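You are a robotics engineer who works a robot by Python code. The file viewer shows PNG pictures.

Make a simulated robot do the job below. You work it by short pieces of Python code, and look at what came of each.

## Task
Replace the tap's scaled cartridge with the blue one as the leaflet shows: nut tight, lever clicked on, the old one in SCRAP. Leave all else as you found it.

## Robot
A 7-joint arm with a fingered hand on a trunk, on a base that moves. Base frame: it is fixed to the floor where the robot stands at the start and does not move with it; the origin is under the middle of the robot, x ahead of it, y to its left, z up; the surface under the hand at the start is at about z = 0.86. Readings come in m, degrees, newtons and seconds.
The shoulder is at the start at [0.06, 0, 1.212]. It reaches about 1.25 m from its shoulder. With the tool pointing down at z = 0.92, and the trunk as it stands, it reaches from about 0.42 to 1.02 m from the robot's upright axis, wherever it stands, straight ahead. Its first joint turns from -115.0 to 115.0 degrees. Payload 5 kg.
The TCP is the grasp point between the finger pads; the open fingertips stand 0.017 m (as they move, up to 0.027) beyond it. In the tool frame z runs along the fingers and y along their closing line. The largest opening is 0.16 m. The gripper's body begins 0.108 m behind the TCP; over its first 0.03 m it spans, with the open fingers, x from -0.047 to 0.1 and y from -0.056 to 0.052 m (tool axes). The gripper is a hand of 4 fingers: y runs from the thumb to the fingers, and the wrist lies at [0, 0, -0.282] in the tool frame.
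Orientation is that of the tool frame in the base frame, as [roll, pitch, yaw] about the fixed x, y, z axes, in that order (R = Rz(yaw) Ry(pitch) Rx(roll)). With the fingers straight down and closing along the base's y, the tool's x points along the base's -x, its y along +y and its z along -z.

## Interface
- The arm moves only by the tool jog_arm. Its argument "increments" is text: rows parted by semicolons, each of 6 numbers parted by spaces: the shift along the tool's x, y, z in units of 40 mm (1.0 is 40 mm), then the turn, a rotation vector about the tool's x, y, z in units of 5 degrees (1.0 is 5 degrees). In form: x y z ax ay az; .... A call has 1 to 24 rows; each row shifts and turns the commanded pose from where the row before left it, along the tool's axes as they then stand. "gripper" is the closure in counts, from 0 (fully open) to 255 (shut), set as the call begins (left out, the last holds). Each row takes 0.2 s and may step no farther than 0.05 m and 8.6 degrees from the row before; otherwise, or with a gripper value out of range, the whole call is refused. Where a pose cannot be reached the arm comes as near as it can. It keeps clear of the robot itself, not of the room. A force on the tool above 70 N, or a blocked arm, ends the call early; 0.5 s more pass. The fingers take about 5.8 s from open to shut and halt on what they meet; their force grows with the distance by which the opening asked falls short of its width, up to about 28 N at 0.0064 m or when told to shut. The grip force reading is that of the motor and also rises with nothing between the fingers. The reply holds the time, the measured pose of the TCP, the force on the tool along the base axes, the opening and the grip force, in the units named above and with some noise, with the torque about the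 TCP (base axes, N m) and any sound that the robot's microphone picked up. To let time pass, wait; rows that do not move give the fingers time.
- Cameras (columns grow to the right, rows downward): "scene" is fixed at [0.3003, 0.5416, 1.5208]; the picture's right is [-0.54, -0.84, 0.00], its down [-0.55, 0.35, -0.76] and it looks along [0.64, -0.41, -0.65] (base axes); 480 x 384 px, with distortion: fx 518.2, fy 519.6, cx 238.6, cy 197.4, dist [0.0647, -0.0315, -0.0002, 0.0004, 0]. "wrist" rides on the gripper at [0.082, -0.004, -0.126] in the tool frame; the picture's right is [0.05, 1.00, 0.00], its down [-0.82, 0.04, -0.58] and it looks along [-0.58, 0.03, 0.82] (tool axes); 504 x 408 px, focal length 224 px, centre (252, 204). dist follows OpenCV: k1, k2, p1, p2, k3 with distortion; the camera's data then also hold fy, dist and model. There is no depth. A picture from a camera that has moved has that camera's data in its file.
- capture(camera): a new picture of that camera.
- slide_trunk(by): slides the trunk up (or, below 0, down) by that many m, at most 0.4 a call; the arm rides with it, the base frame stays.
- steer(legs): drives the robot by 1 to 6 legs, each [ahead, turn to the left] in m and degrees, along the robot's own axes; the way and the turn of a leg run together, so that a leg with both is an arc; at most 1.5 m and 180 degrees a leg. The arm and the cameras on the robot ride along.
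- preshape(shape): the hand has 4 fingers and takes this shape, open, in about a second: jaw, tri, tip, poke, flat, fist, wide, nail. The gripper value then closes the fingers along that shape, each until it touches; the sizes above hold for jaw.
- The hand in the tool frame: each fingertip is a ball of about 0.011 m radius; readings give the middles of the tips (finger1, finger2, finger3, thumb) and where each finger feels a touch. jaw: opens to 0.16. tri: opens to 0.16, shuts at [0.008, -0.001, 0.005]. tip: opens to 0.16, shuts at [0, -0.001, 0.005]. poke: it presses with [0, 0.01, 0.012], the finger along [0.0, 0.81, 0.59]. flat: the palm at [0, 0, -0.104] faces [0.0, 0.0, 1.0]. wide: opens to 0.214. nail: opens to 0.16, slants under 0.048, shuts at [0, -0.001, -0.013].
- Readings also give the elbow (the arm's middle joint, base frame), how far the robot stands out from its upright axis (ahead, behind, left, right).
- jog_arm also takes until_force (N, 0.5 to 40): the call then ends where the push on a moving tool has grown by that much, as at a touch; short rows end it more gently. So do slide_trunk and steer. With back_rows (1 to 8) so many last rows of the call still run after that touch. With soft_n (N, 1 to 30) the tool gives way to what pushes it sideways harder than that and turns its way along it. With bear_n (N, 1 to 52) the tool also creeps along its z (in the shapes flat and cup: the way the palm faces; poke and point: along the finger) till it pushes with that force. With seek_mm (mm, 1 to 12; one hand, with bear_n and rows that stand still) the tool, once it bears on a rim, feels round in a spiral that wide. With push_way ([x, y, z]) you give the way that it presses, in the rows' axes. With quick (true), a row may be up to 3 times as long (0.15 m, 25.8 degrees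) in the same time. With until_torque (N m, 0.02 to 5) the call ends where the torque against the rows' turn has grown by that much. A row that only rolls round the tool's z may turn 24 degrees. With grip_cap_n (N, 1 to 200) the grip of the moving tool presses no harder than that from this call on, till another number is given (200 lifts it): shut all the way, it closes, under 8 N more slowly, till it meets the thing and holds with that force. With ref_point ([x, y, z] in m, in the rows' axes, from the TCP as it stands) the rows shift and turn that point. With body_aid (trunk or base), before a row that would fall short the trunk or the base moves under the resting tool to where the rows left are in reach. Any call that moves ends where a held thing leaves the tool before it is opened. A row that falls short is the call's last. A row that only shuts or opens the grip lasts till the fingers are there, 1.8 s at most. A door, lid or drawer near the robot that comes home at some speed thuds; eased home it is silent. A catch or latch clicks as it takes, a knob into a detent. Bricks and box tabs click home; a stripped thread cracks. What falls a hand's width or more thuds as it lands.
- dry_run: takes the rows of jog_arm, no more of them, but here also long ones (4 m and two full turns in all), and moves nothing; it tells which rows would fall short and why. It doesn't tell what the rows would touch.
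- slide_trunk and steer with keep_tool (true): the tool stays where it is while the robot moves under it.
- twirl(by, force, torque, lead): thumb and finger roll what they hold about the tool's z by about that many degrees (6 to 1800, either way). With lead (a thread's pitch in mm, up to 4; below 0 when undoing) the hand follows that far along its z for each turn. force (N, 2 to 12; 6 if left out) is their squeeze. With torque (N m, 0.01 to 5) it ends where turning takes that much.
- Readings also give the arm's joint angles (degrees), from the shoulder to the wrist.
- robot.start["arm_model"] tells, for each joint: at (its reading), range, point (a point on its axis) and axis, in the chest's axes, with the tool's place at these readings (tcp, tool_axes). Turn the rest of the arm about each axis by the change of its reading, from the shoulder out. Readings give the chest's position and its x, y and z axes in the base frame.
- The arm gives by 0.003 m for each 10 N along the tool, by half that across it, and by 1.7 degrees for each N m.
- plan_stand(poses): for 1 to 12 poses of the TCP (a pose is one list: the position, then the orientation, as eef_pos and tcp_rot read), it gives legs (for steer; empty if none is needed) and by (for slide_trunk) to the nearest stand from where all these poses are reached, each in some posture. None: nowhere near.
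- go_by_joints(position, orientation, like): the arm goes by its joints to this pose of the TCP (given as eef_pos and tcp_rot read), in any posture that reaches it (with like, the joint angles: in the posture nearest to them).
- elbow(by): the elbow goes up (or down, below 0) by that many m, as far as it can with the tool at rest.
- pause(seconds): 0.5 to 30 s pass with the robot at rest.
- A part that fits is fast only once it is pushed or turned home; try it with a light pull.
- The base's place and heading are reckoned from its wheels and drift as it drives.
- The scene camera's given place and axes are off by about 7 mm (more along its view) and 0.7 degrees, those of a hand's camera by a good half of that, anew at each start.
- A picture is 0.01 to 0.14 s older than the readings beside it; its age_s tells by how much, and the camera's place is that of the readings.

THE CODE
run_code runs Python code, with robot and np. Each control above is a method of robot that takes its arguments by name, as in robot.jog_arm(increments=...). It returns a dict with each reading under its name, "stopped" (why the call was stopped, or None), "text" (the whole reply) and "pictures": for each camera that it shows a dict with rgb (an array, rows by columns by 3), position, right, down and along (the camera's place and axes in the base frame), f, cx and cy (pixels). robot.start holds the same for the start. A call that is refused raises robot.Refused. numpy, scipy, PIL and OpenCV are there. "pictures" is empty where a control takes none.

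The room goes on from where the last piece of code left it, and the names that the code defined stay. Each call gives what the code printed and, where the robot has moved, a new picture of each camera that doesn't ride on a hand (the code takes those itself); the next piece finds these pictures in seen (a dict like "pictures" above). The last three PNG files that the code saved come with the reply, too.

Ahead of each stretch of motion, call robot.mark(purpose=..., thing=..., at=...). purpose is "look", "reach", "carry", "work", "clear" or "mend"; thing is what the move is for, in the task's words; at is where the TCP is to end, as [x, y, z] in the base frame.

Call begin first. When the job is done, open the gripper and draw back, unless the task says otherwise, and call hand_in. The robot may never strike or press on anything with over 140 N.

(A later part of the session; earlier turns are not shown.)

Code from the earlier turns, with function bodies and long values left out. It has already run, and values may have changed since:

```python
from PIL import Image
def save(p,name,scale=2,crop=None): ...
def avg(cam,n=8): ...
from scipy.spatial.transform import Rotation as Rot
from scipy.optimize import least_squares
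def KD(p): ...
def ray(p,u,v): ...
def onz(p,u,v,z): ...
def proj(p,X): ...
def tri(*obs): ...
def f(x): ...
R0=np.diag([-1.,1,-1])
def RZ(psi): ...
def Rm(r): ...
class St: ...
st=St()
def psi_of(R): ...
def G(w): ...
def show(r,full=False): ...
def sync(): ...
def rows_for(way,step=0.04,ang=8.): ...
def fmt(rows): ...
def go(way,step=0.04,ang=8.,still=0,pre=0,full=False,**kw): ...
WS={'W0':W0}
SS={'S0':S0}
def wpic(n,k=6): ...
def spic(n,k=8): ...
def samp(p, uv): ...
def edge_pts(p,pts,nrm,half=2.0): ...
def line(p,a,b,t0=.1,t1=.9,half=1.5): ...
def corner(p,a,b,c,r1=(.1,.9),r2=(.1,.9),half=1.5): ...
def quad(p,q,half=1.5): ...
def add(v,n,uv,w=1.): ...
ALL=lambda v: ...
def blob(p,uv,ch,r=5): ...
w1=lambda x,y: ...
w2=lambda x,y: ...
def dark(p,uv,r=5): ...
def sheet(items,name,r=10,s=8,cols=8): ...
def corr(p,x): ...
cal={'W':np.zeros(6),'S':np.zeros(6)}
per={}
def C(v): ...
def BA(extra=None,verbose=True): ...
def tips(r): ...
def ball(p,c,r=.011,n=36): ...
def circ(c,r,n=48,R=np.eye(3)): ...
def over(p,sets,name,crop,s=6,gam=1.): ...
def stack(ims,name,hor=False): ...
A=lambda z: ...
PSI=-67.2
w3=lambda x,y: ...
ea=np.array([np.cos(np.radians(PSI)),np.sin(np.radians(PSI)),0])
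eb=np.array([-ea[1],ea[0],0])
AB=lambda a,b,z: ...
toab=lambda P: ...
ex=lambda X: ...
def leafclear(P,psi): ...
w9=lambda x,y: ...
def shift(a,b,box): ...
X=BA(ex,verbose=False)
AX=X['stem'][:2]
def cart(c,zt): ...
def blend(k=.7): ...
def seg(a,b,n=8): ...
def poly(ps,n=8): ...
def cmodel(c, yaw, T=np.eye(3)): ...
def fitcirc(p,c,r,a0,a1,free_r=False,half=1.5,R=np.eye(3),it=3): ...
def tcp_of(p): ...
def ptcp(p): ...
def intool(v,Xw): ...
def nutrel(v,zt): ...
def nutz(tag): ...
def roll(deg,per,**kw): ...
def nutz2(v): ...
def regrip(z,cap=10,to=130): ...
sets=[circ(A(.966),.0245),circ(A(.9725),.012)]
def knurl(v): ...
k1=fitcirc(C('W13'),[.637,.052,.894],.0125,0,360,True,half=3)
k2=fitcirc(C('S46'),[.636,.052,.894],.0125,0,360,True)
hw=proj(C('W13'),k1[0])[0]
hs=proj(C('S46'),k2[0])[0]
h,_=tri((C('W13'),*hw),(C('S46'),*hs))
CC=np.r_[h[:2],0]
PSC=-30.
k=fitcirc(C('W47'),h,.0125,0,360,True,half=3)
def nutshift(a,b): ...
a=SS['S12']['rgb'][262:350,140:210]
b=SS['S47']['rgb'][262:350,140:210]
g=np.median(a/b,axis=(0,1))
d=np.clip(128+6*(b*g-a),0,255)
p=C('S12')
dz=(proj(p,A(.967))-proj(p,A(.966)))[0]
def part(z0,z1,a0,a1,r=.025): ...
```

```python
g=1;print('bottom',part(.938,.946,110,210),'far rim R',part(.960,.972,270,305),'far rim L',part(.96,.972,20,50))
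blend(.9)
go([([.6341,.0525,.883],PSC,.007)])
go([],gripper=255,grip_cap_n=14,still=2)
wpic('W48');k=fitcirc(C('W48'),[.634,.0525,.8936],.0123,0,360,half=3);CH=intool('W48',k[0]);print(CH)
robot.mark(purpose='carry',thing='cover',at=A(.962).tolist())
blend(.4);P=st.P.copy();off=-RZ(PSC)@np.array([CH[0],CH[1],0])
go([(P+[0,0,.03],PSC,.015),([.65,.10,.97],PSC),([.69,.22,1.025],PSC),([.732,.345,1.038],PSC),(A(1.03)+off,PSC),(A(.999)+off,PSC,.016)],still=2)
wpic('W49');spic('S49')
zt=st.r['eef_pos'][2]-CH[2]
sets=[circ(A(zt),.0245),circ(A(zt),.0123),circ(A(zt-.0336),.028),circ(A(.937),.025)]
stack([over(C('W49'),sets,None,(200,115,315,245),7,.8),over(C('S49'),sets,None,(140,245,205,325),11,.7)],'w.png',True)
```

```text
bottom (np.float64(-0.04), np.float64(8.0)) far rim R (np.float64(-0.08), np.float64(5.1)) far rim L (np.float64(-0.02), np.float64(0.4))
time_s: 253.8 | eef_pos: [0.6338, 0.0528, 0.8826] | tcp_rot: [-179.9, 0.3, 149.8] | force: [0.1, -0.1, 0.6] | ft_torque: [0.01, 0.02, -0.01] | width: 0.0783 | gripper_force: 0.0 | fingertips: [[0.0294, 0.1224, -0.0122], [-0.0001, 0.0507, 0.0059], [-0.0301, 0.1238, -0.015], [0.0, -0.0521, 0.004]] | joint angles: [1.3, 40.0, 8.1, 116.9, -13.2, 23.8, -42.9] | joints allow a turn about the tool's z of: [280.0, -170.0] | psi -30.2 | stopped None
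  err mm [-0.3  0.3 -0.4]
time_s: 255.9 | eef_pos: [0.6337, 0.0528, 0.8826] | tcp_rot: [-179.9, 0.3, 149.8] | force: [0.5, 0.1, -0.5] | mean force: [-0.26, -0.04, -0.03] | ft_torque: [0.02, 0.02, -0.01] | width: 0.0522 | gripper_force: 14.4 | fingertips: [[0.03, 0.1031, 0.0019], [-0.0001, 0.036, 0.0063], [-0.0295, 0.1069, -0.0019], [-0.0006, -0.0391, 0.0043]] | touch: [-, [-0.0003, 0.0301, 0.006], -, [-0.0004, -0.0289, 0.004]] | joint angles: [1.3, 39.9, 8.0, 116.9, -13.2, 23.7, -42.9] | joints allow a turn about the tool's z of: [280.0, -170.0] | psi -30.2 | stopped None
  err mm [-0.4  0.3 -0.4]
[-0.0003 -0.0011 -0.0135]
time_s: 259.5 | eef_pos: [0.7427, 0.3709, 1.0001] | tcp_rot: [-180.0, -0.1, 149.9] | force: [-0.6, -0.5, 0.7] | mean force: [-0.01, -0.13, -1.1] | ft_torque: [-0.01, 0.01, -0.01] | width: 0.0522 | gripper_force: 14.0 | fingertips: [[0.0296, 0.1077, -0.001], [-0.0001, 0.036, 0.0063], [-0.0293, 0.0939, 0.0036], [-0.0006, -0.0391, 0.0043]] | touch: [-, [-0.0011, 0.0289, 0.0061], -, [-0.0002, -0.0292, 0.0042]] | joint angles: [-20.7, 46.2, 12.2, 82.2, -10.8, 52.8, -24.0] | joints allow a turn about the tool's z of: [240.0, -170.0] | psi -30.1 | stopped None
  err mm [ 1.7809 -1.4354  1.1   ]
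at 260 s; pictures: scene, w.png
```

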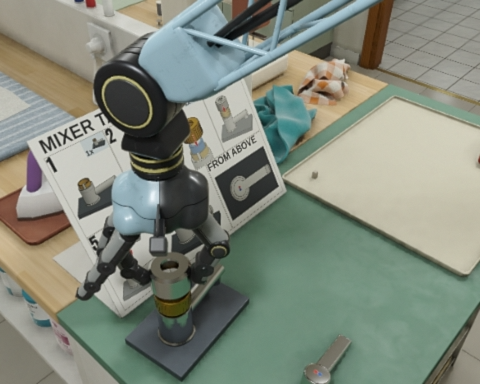

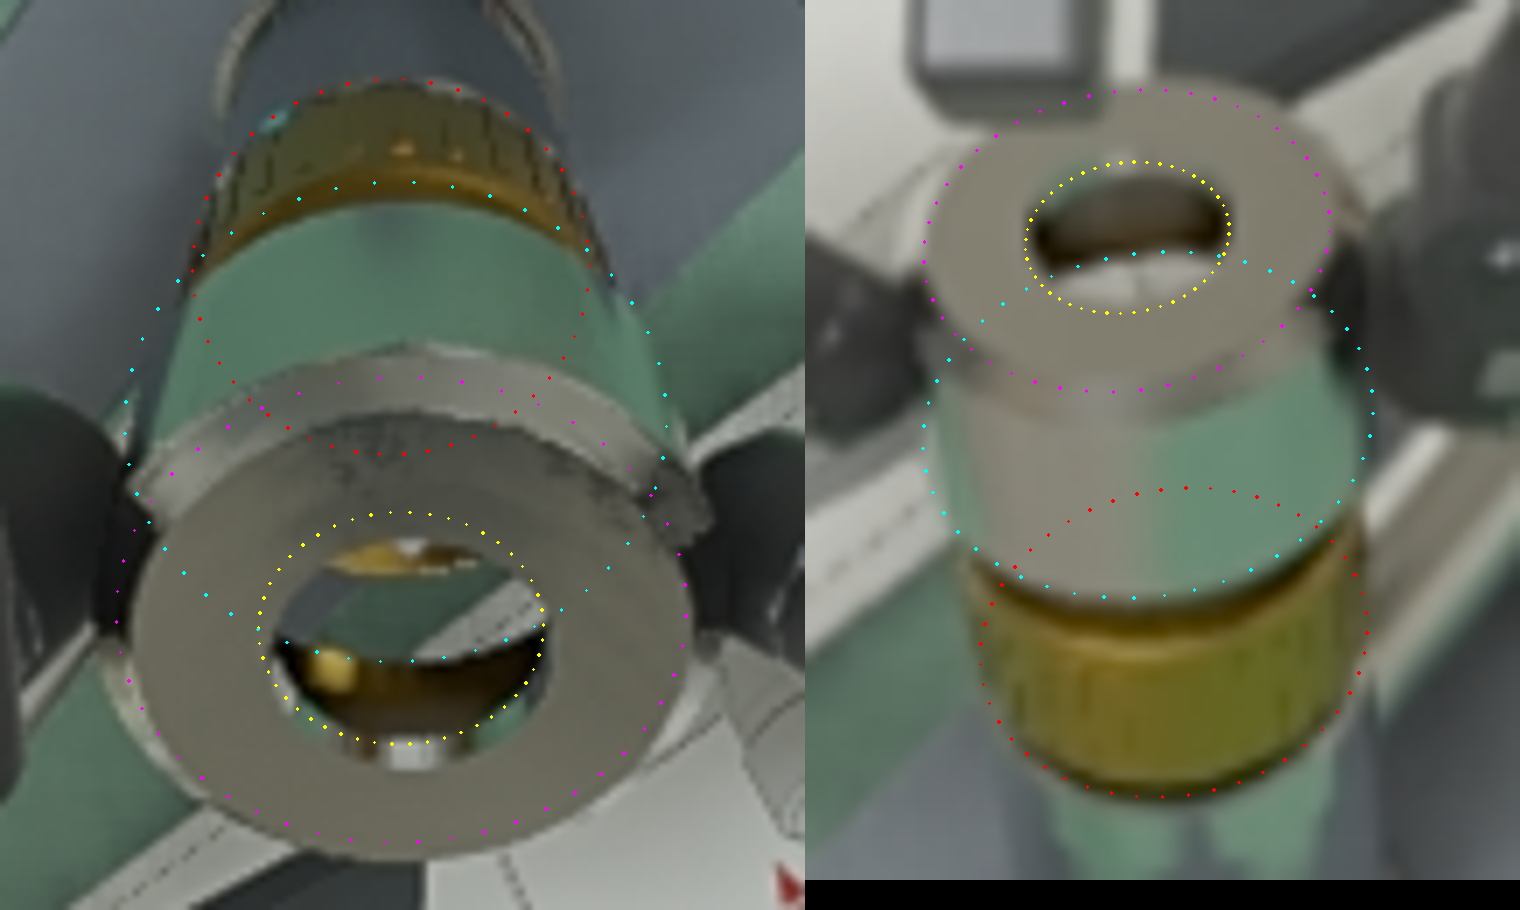

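```python
zt=1.011
kw_=fitcirc(C('W49'),[.7435,.3705,ptcp(WS['W49'])[0][2]+.011],.0123,0,360,True,half=3);sh=fitcirc(C('W49'),A(ptcp(WS['W49'])[0][2]-1.0+.937),.025,80,220)[0]
ks=fitcirc(C('S49'),[.743,.370,zt],.0123,60,260,half=1)[0];print(kw_,sh,ks,ptcp(WS['W49'])[0])
d=((kw_[0]-sh)[:2]+(ks[:2]-AX))/2;print(d)
assert np.linalg.norm(d-[.0022,-.001])<.002
P=st.P-np.r_[d,0]
go([(P-[0,0,.005],PSC),(P-[0,0,.042],PSC,.002)],until_force=4)
wpic('W50');spic('S50')
sets=[circ(A(.9715),.0245),circ(A(.9725),.012)]
stack([over(C('W50'),[],None,(200,115,315,245),6,.8)]+[over(C(v),sets,None,(146,262,202,325),9,.7) for v in('S50','S10')],'w.png',True)
```

```text
(array([0.7435, 0.3707, 1.0113]), np.float64(0.011171299352136158)) [0.7413 0.3712 0.9373] [0.7442 0.3693 1.011 ] [0.7438 0.3719 1.0003]
[ 0.0029 -0.0013]
time_s: 264.2 | eef_pos: [0.7399, 0.3725, 0.961] | tcp_rot: [179.9, -0.1, 149.9] | force: [-0.9, -0.7, 0.5] | ft_torque: [0.03, -0.04, 0.02] | width: 0.0522 | gripper_force: 13.8 | fingertips: [[0.0296, 0.1077, -0.001], [-0.0001, 0.036, 0.0063], [-0.0293, 0.0939, 0.0036], [-0.0005, -0.0377, 0.0035]] | touch: [-, [-0.001, 0.0296, 0.0057], -, [0.0002, -0.0289, 0.0041]] | joint angles: [-21.2, 48.6, 11.7, 83.1, -11.3, 49.4, -23.4] | joints allow a turn about the tool's z of: [240.0, -180.0] | stopped in row 20: the force on the tool changed by as much as was asked; the commanded pose now lies on the row's line, as far along as the tool got | psi -30.1 | stopped stopped in row 20: the force on the tool changed by as much as was asked; the commanded pose now lies on the row's line, as far along as the tool got
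at 264 s; pictures: scene, w.png
```

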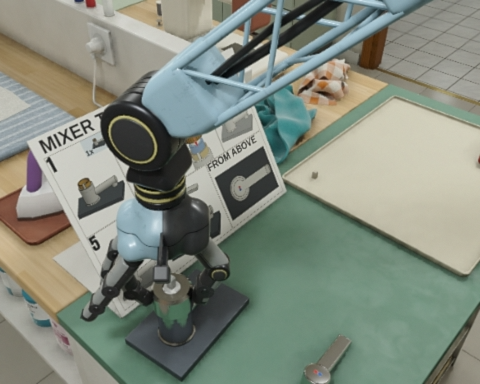

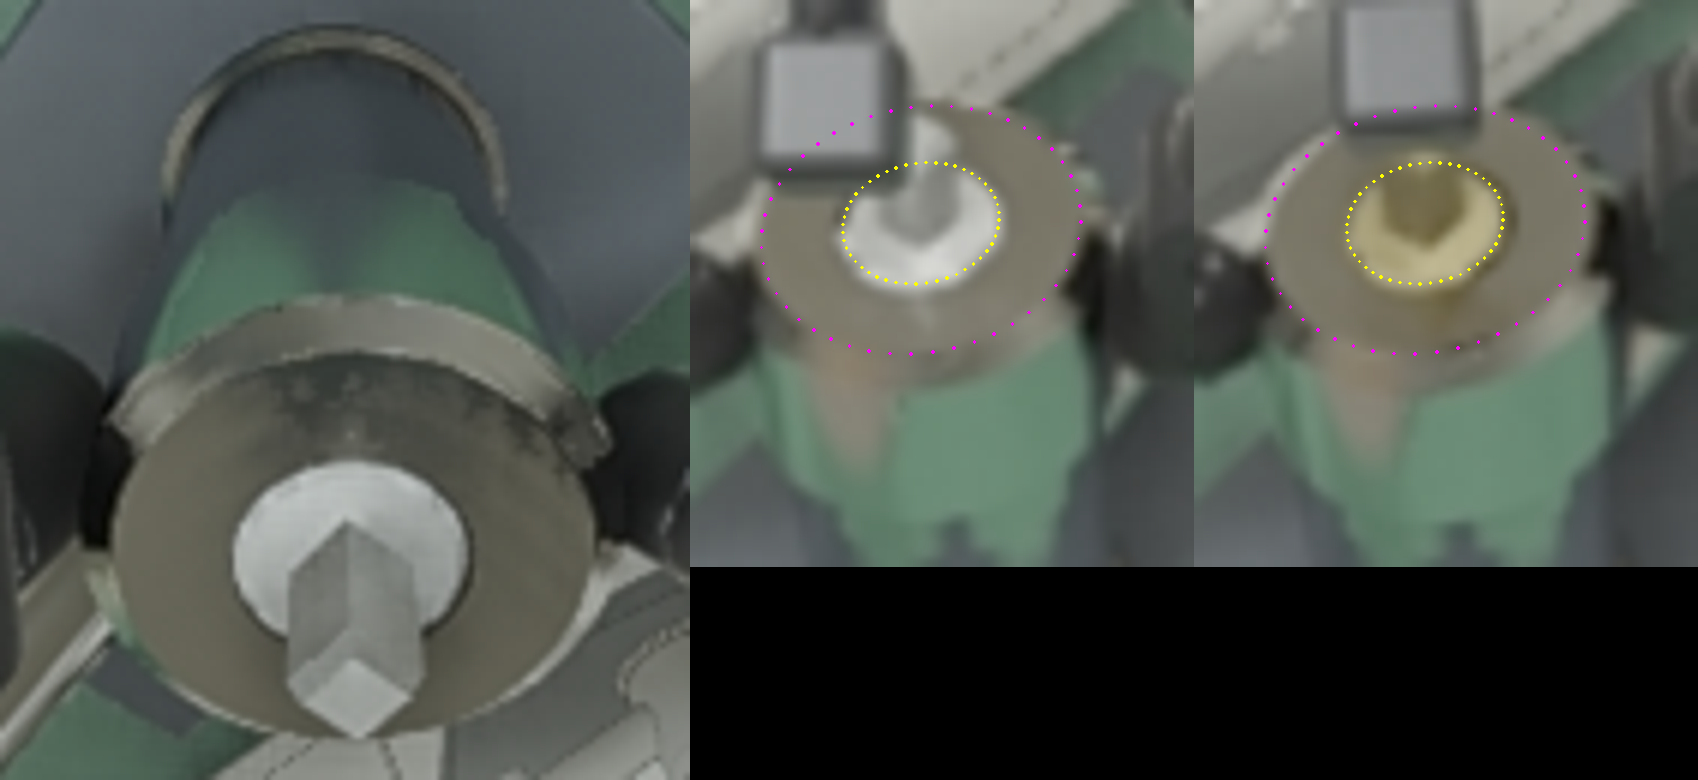

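```python
pS=C('S50');pW=C('W8')
dS=(blob(pS,(317,373),0,4)+blob(pS,(320,375),2,4))/2;dW=(blob(pW,(264.2,204),0,6)+blob(pW,(254,203.6),2,5))/2
D,res=tri((pS,*dS),(pW,*dW));print(dS,dW,D,res)
Tp,res=tri((pW,250.4,268),(C('W12'),1054/2.5,150/2.5));print(Tp,res)
v0=X['tip']-(X['red']+X['blue'])/2;v1=Tp-D;el=lambda v:np.degrees(np.arctan2(v[2],np.hypot(*v[:2])))
print(np.linalg.norm(v0),np.linalg.norm(v1),el(v0),el(v1),np.degrees(np.arctan2(v1[1],v1[0])))
def lmodel(D,yaw,tilt,rollv=0):
    R=Rot.from_euler('ZYX',[yaw,tilt,rollv],degrees=True).as_matrix()
    S=[circ([0,0,-.002],.018),circ([0,0,-.0275],.018),np.vstack([seg([.018,.009,-.0037],[.0944,.009,-.0037],14),seg([.018,-.009,-.0037],[.0944,-.009,-.0037],14),seg([.0944,.009,-.0037],[.0944,-.009,-.0037])]),np.array([[0,.0032,0],[0,-.0032,0]])]
    return [D+s@R.T for s in S]
LY=np.degrees(np.arctan2(v1[1],v1[0]));LT=el(v0)-el(v1);m=lmodel(D,LY,LT);print(LT,m[1][:,2].min())
stack([over(pW,m,None,(220,140,300,285),6,.8),over(pS,m,None,(295,328,360,384),10,.7),over(C('W3'),lmodel((X['red']+X['blue'])/2,PSI,0),None,(215,140,300,295),6,.8)],'w.png',True)
```

```text
[317.7238 372.9667] [259.1836 203.9535] [0.5696 0.239  0.8811] [array([-0.0292, -0.2728]), array([-0.2732, -0.4613])]
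[0.6015 0.1577 0.8636] [array([-0.3866, -0.1989]), array([0.2558, 0.7592])]
0.09475914989225252 0.08906650612597225 -2.2534963977893367 -11.350714451853857 -68.56678214313314
9.09721805406452 0.8511360964613873
at 264 s; pictures: w.png
```

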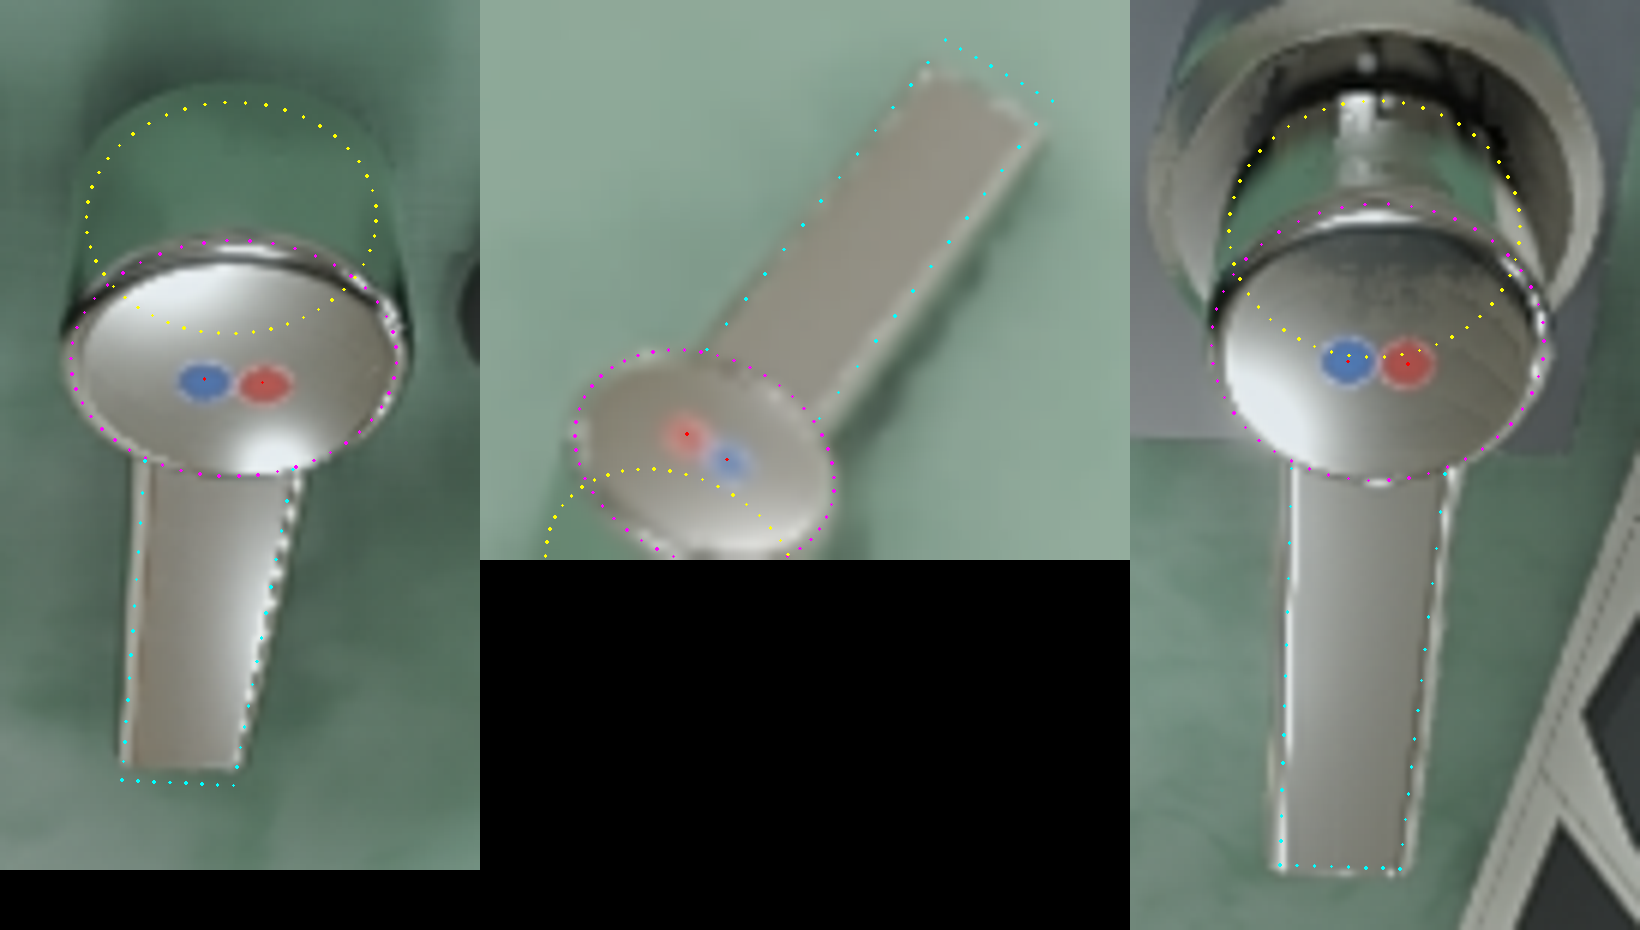

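```python
def Rl(yaw,tilt,rl=0): return Rot.from_euler('ZYX',[yaw,tilt,rl],degrees=True).as_matrix()
TIP=np.array([.0947,0,-.0037]);HB=.027
def fl(x):
    D=x[:3];R=Rl(x[3],x[4]);r=[(proj(pW,D+x[5:8])[0]-dW)/.3,(proj(pW,D+x[5:8]+R@TIP)[0]-[250.4,268])/.3,(proj(pS,D)[0]-dS)/.6,(proj(pS,D+R@TIP)[0]-[295+50.3,328+9.2])/.8,
      (proj(C('W12'),D+R@TIP)[0]-[1054/2.5,150/2.5])/2.5,[((D+R@[.0175,0,-HB])[2]-.860)/.0007],x[5:8]/.001,[(proj(pW,D+x[5:8]+R@[-.018,0,-HB])[0][1]-(140+82/6))/.5]]
    return np.concatenate(r)
s=least_squares(fl,[.568,.245,.89,-68,12,0,0,0],x_scale=[.001]*3+[1,1]+[.001]*3);print(s.x,np.round(s.fun,1))
D,LY,LT=s.x[:3],s.x[3],s.x[4];m=lmodel(D+s.x[5:8],LY,LT);print((D+Rl(LY,LT)@TIP))
stack([over(pW,m,None,(220,140,300,285),6,.8),over(pS,lmodel(D,LY,LT),None,(295,328,360,384),10,.7)],'w.png',True)
```

```text
[  0.5665   0.243    0.8895 -68.0194  12.7903   0.0007   0.0007  -0.0002] [-0.2  0.2  0.  -0.1 -0.5 -0.8  0.4 -0.2  1.1 -0.4 -1.   0.7  0.7 -0.2
 -0.1]
[0.6007 0.1581 0.8649]
at 264 s; pictures: w.png
```

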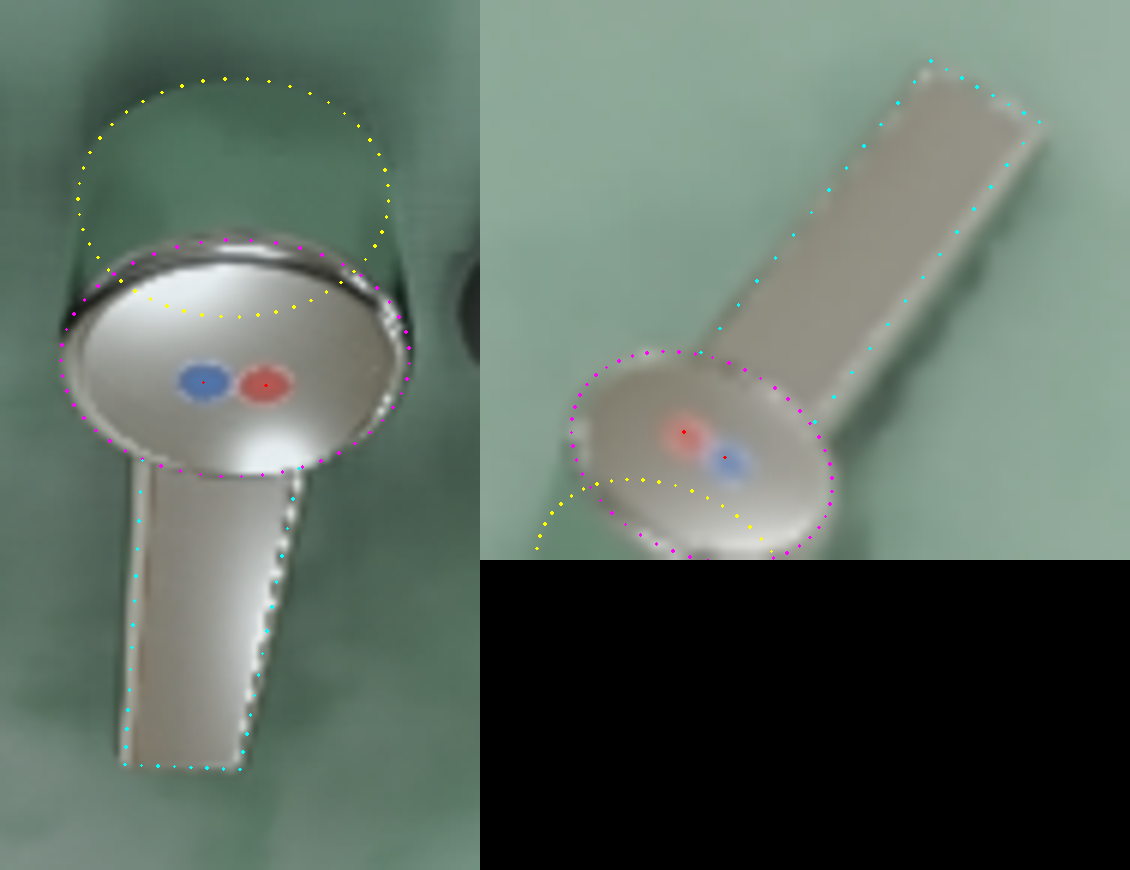

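```python
D0=D+s.x[5:8]/2; GP=D0+Rl(LY,LT)@[0,0,-.0125]+[0,0,.005];print(GP)
P=st.P.copy()
robot.mark(purpose='clear',thing='cover',at=A(1.02).tolist())
go([(P+[0,0,.001],PSC)],gripper=G(.076),still=3);blend(.6)
wpic('W51')
robot.mark(purpose='reach',thing='lever',at=GP.tolist())
go([(A(1.022),PSC-5,.03),(AB(.008,-.04,1.035),PSC-12),(AB(.028,-.13,1.02),-56),(GP+[.004,.004,.075],LY),(GP+[0,0,.04],LY),(GP+[0,0,.014],LY,.014)],gripper=G(.062),still=2)
wpic('W52');spic('S52')
p=C('W52');uv=proj(p,D0)[0];dW=(blob(p,uv+[4.6,0],0,8)+blob(p,uv-[4.6,0],2,8))/2;Dn=onz(p,*dW,D0[2]);print(Dn,ptcp(WS['W52'])[0])
stack([over(p,lmodel(D0,LY,LT),None,(200,130,320,285),5,.8)]+[over(C(v),sets,None,(146,262,202,325),9,.7) for v in('S52','S6')],'w.png',True)
```

```text
[0.5657 0.2459 0.8822]
time_s: 265.5 | eef_pos: [0.739, 0.3729, 0.9617] | tcp_rot: [179.9, -0.1, 149.9] | force: [0.4, -0.1, 0.9] | mean force: [0.12, -0.05, 0.18] | ft_torque: [-0.02, 0.03, 0.03] | width: 0.0739 | gripper_force: 0.2 | fingertips: [[0.0301, 0.1146, -0.0072], [0.0001, 0.0478, 0.0057], [-0.0293, 0.1143, -0.0055], [-0.0006, -0.0503, 0.0038]] | joint angles: [-21.2, 48.5, 11.7, 83.2, -11.3, 49.4, -23.4] | joints allow a turn about the tool's z of: [240.0, -180.0] | psi -30.1 | stopped None
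  err mm [-0.9  0.4 -0.3]
time_s: 268.8 | eef_pos: [0.5675, 0.2446, 0.8964] | tcp_rot: [179.9, 0.1, 112.3] | force: [0.0, 0.1, 0.2] | mean force: [0.24, 0.18, -0.24] | ft_torque: [0.02, -0.02, 0.01] | width: 0.0619 | gripper_force: 0.0 | fingertips: [[0.0299, 0.1244, -0.0147], [-0.0002, 0.0414, 0.0062], [-0.0302, 0.1244, -0.0141], [0.001, -0.0448, 0.0039]] | joint angles: [-23.8, 37.4, 2.4, 118.9, -3.8, 23.7, 7.0] | joints allow a turn about the tool's z of: [220.0, -230.0] | psi -67.7 | stopped None
  err mm [ 1.7543 -1.3144  0.1913]
[0.5682 0.244  0.8894] [0.5681 0.245  0.897 ]
at 269 s; pictures: scene, w.png
```

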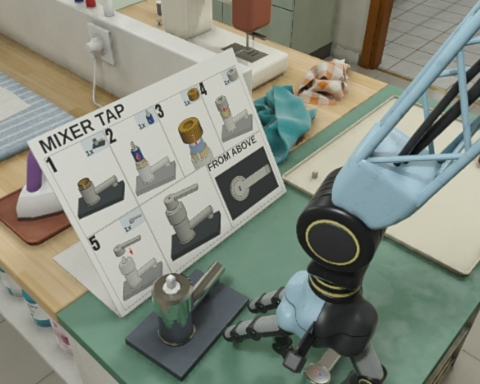

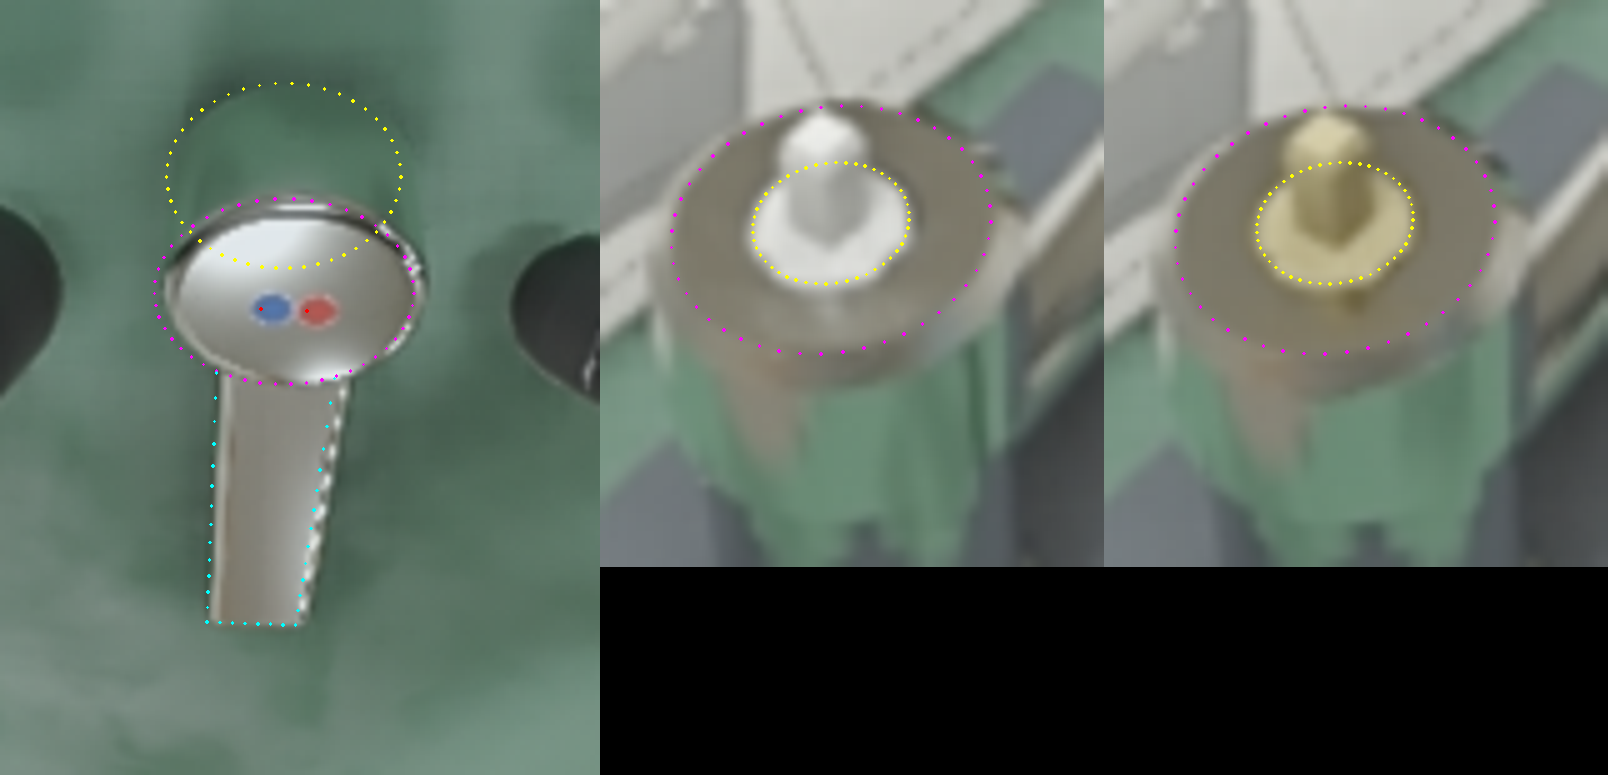

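```python
P=st.P+[-.0009,.0015,0];P[2]=.882
go([(P,LY,.008)])
go([],gripper=255,grip_cap_n=26,still=3)
wpic('W53')
robot.mark(purpose='carry',thing='lever',at=A(.995).tolist())
blend(.7);P=st.P.copy()
go([(P+[0,0,.012],LY,.006),(P+[0,0,.04],LY,.014)],still=1)
wpic('W54');spic('S54')
stack([over(C(v),[],None,(215,140,305,290),6,.8) for v in('W53','W54')]+[over(C('S54'),[],None,(280,300,370,384),7,.7)],'w.png',True)
```

```text
time_s: 269.6 | eef_pos: [0.5648, 0.2462, 0.8828] | tcp_rot: [179.9, 0.1, 112.3] | force: [-0.2, 0.0, -1.1] | ft_torque: [0.0, 0.06, 0.0] | width: 0.0619 | gripper_force: 0.0 | fingertips: [[0.0299, 0.1244, -0.0147], [-0.0002, 0.0414, 0.0062], [-0.0302, 0.1244, -0.0141], [0.001, -0.0448, 0.0039]] | joint angles: [-24.2, 38.8, 2.2, 118.9, -3.9, 22.3, 7.4] | joints allow a turn about the tool's z of: [230.0, -230.0] | psi -67.7 | stopped None
  err mm [-0.0457 -1.2144  0.8   ]
time_s: 271.9 | eef_pos: [0.5647, 0.246, 0.8828] | tcp_rot: [179.9, 0.1, 112.3] | force: [0.0, -0.3, 0.3] | mean force: [-0.19, 0.0, -0.06] | ft_torque: [0.0, -0.01, -0.03] | width: 0.0323 | gripper_force: 25.7 | fingertips: [[0.0293, 0.1035, 0.0014], [-0.0001, 0.0261, 0.0059], [-0.0295, 0.1038, 0.0006], [-0.0001, -0.028, 0.0042]] | touch: [-, [-0.001, 0.0194, 0.0061], -, [-0.0022, -0.0183, 0.0042]] | joint angles: [-24.2, 38.8, 2.2, 118.9, -3.9, 22.3, 7.4] | joints allow a turn about the tool's z of: [230.0, -230.0] | psi -67.7 | stopped None
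  err mm [-0.1457 -1.4144  0.8   ]
time_s: 273.4 | eef_pos: [0.566, 0.2477, 0.9225] | tcp_rot: [179.9, 0.1, 111.7] | force: [-0.3, 0.2, -1.2] | ft_torque: [0.02, 0.01, 0.0] | width: 0.0323 | gripper_force: 26.2 | fingertips: [[0.0302, 0.0993, 0.0025], [-0.0001, 0.0261, 0.0059], [-0.03, 0.0995, 0.0033], [-0.0001, -0.028, 0.0042]] | touch: [-, [-0.0011, 0.0192, 0.0059], -, [-0.0019, -0.0185, 0.0041]] | joint angles: [-23.9, 34.7, 2.5, 119.0, -3.4, 26.3, 7.4] | joints allow a turn about the tool's z of: [220.0, -230.0] | psi -68.3 | stopped None
  err mm [ 1.2563  1.2757 -0.06  ]
at 273 s; pictures: scene, w.png
```

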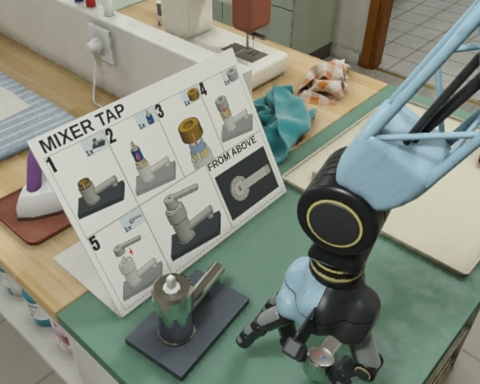

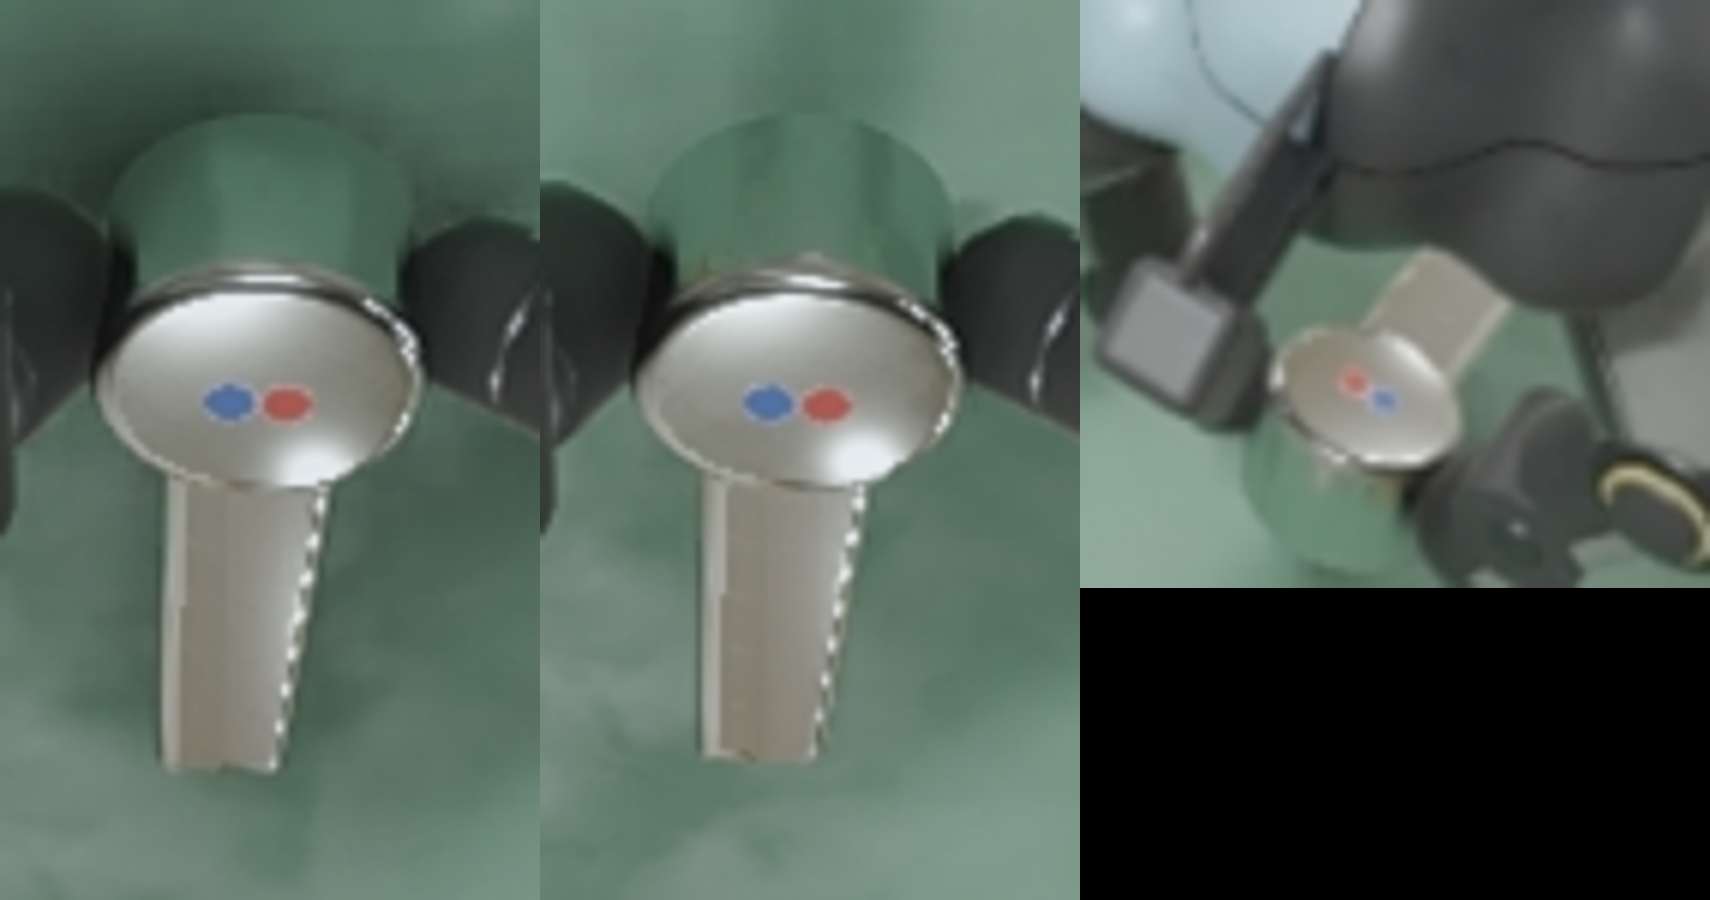

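```python
def toolcam(v):
    o,R=ptcp(WS[v]);p=corr(WS[v],cal['W']);q=dict(p);q['position']=R.T@(p['position']-o)
    for k_ in('right','down','along'): q[k_]=R.T@p[k_]
    return q
def inhand(v,tipuv,apex,zD=-.0067,guess=(258,207)):
    q=toolcam(v);g_=np.array(guess,float);dW=(blob(q,g_+[4.8,0],0,8)+blob(q,g_-[4.8,0],2,8))/2
    def f(x):
        D=x[:3];R=R0@Rl(*x[3:6]);return np.r_[(proj(q,D)[0]-dW)/.3,(proj(q,D+R@TIP)[0]-tipuv)/.3,(proj(q,D+R@[-.018,0,-HB])[0][1]-apex[1])/.5,(proj(q,D+R@[0,0,-HB])[0][0]-apex[0])/.5,(D[2]-zD)/.001,x[5]/1.]
    s=least_squares(f,[-.004,0,zD,0,13,0],x_scale=[.001]*3+[1]*3);print(v,s.x,np.round(s.fun,1));return s.x[:3],R0@Rl(*s.x[3:6])
inhand('W53',(215+221/6,140+770/6),(215+261/6,140+113/6))
Dh,Rh=inhand('W54',(251.7,266.5),(258.6,158.8))
RT=Rl(PSI,0)@Rh.T; pos=lambda zD:A(zD)-RT@Dh
print(Rot.from_matrix(RT).as_euler('xyz',degrees=True),pos(1.0028))
mid=lambda k:st.R@Rot.from_rotvec(k*Rot.from_matrix(st.R.T@RT).as_rotvec()).as_matrix()
blend(.4)
way=[(AB(.04,-.19,.975),mid(.25),.03),(AB(.02,-.11,1.025),mid(.7),.035),(pos(1.05)-.025*eb,RT,.035),(pos(1.042),RT,.03),(pos(1.026),RT,.008)]
print(robot.dry_run(increments=fmt(rows_for(way)[0]))['text'])
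go(way,still=2)
wpic('W55');spic('S55')
m=lmodel(A(1.026),PSI,0)+[circ(A(.9725),.012),circ(A(.874),.028)]
stack([over(C('W55'),m,None,(205,60,315,285),5,.8),over(C('S55'),m,None,(135,215,235,325),10,.7)],'w.png',True)
```

```text
W53 [-0.0035 -0.001  -0.0068  0.3058 12.7328  0.556 ] [ 0.2 -0.  -0.  -0.   0.1 -0.4 -0.1  0.6]
W54 [-0.0037 -0.001  -0.0067  0.2227 13.9036  0.6414] [ 0.3  0.  -0.  -0.  -0.  -0.5  0.   0.6]
[-179.3944   13.9051  112.7294] [0.7407 0.3734 0.9954]
every row is in reach
fingertips at the last pose, as now bent (base frame): [[0.822, 0.437, 1.006], [0.766, 0.382, 1.011], [0.844, 0.384, 1.021], [0.716, 0.362, 1.014]]
time_s: 276.0 | eef_pos: [0.7409, 0.3736, 1.0186] | tcp_rot: [-179.4, 14.1, 112.9] | force: [-0.2, -0.4, -1.3] | mean force: [0.55, -0.19, -1.23] | ft_torque: [0.04, 0.0, 0.02] | width: 0.0323 | gripper_force: 25.6 | fingertips: [[0.0302, 0.0993, 0.0025], [-0.0001, 0.0261, 0.0059], [-0.03, 0.0995, 0.0033], [-0.0001, -0.028, 0.0042]] | touch: [-, [-0.0015, 0.019, 0.0057], -, [-0.0022, -0.0179, 0.0034]] | joint angles: [-36.4, 46.3, -4.6, 79.6, -12.1, 58.0, 17.2] | joints allow a turn about the tool's z of: [200.0, -210.0] | psi -67.1 | stopped None
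  err mm [ 0.1564  0.1633 -0.0017]
at 276 s; pictures: scene, w.png
```

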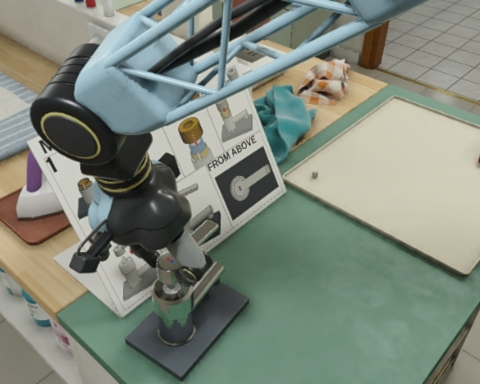

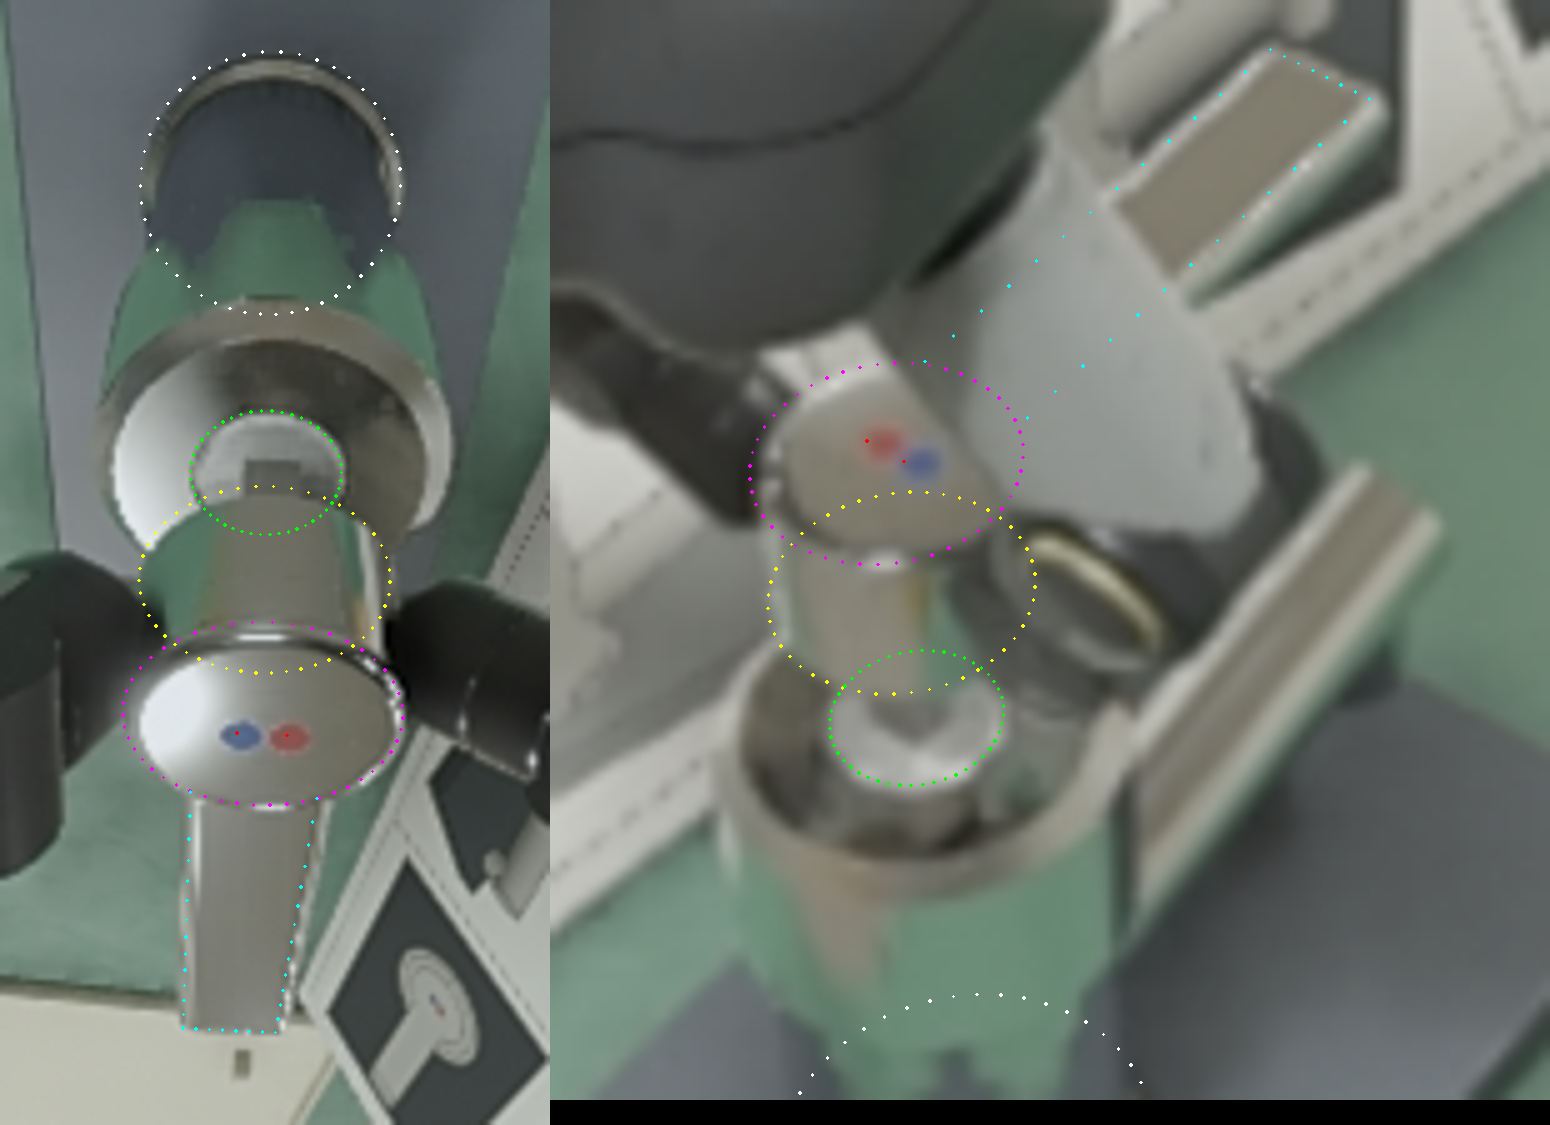

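```python
def refine(v,feats):
    per.pop(v,None);p=C(v)
    def f(x):
        q=corr(p,x);return np.r_[np.concatenate([(proj(q,P)[0]-uv)/.35 for P,uv in feats]),x[:3]/.0012,x[3:]/.002]
    s=least_squares(f,np.zeros(6),x_scale=.001,loss='soft_l1');per[v]=s.x;print(v,s.x,np.round(s.fun[:-6]*.35,1))
p=C('W55');w5=lambda x,y:(205+x/5,60+y/5)
feats=[(X['small'],dark(p,w5(241,1063))),(X['R0'],corner(p,w5(329,1012),w5(407,857),w5(546,1051),(.1,.8),(.1,.8))),(X['R1'],corner(p,w5(407,857),w5(329,1012),w5(392,1125),(.1,.8),(.1,.8))),(A(.9722)-.0046*ea,w5(272,461))]
items=[('W55',n,proj(p,X[n])[0]) for n in('Pa','Pb','LBL','K','Pc','Pd')];sheet(items,'c.png');print(items)
refine('W55',feats)
def dots(v,g_,dx,r): p=C(v);return (blob(p,np.array(g_)+dx,0,r)+blob(p,np.array(g_)-dx,2,r))/2
dW=dots('W55',w5(265,737),np.array([4.8,0]),7);dS=dots('S55',(135+35.2,215+45.4),np.array([-2,-1]),3)
Dn,r1=tri((C('W55'),*dW),(C('S55'),*dS));Tn,r2=tri((C('W55'),*w5(232,1032)),(C('S55'),135+77.9,215+7.0));v1=Tn-Dn
print(Dn,toab(Dn),r1,toab(Tn),r2,np.linalg.norm(v1),el(v1),el(v0),np.degrees(np.arctan2(v1[1],v1[0])))
print('orig',toab((X['red']+X['blue'])/2),toab(X['tip']))
```

```text
[('W55', 'Pa', array([322.8275,  40.6684])), ('W55', 'Pb', array([202.9895,  33.0428])), ('W55', 'LBL', array([348.1374,  74.0169])), ('W55', 'K', array([318.3162, 175.8584])), ('W55', 'Pc', array([216.5927, 173.5241])), ('W55', 'Pd', array([289.8746, 177.6433]))]
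W55 [-0.0005 -0.0014 -0.0005 -0.     -0.0013  0.0005] [-0.  -0.1  0.  -0.1 -0.2  0.5  0.  -0.1]
[0.742  0.3684 1.0224] [0.0031 0.0002 1.0224] [array([0.1389, 0.2838]), array([0.0104, 0.1585])] [0.0969 0.0001 1.0205] [array([0.3048, 0.4046]), array([0.1191, 0.316 ])] 0.09384954608479619 -1.1496645021394805 -2.2534963977893367 -67.24881412759467
orig [ 0.0003 -0.0003  1.0028] [ 0.095  -0.0001  0.9991]
at 276 s; pictures: c.png
```

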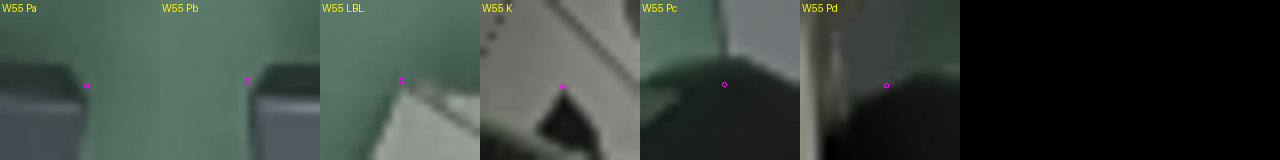

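```python
robot.mark(purpose='work',thing='lever',at=(st.P-.0027*ea-[0,0,.0196]).tolist())
P=st.P-.0027*ea-.0003*eb; LP0=P.copy()
go([(P,RT),(P-[0,0,.021],RT,.0015)],until_force=6)
def lev(tag):
    wpic('W'+tag);spic('S'+tag);p=C('S'+tag);zD=1.0224+st.r['eef_pos'][2]-1.0186
    dS=dots('S'+tag,proj(p,A(zD))[0],np.array([-2,-1]),4);print('dots px',dS,'orig',dots('S0',(170.3,272),np.array([-2,-1]),4),'zD by arm',zD)
    m=lmodel((X['red']+X['blue'])/2,PSI,0)
    stack([over(C('W'+tag),m,None,(205,100,315,285),5,.8),over(p,m,None,(135,220,235,320),9,.7)],'w.png',True)
lev('56')
```

```text
time_s: 279.3 | eef_pos: [0.7401, 0.3756, 0.9992] | tcp_rot: [-179.3, 14.0, 112.8] | force: [-1.1, -0.9, 2.8] | ft_torque: [-0.01, 0.02, -0.01] | width: 0.0323 | gripper_force: 25.7 | fingertips: [[0.0302, 0.0993, 0.0025], [-0.0001, 0.0261, 0.0059], [-0.03, 0.0995, 0.0033], [-0.0001, -0.028, 0.0042]] | touch: [-, [-0.0012, 0.0192, 0.0064], -, [-0.0017, -0.0176, 0.0045]] | joint angles: [-36.7, 47.7, -4.6, 79.8, -12.2, 56.5, 17.8] | joints allow a turn about the tool's z of: [200.0, -220.0] | heard: snap | psi -67.2 | stopped None
  err mm [ 0.6793 -0.2094  1.5983]
dots px [169.5722 271.4715] orig [170.254  271.9707] zD by arm 1.003
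at 279 s; pictures: scene, w.png
```

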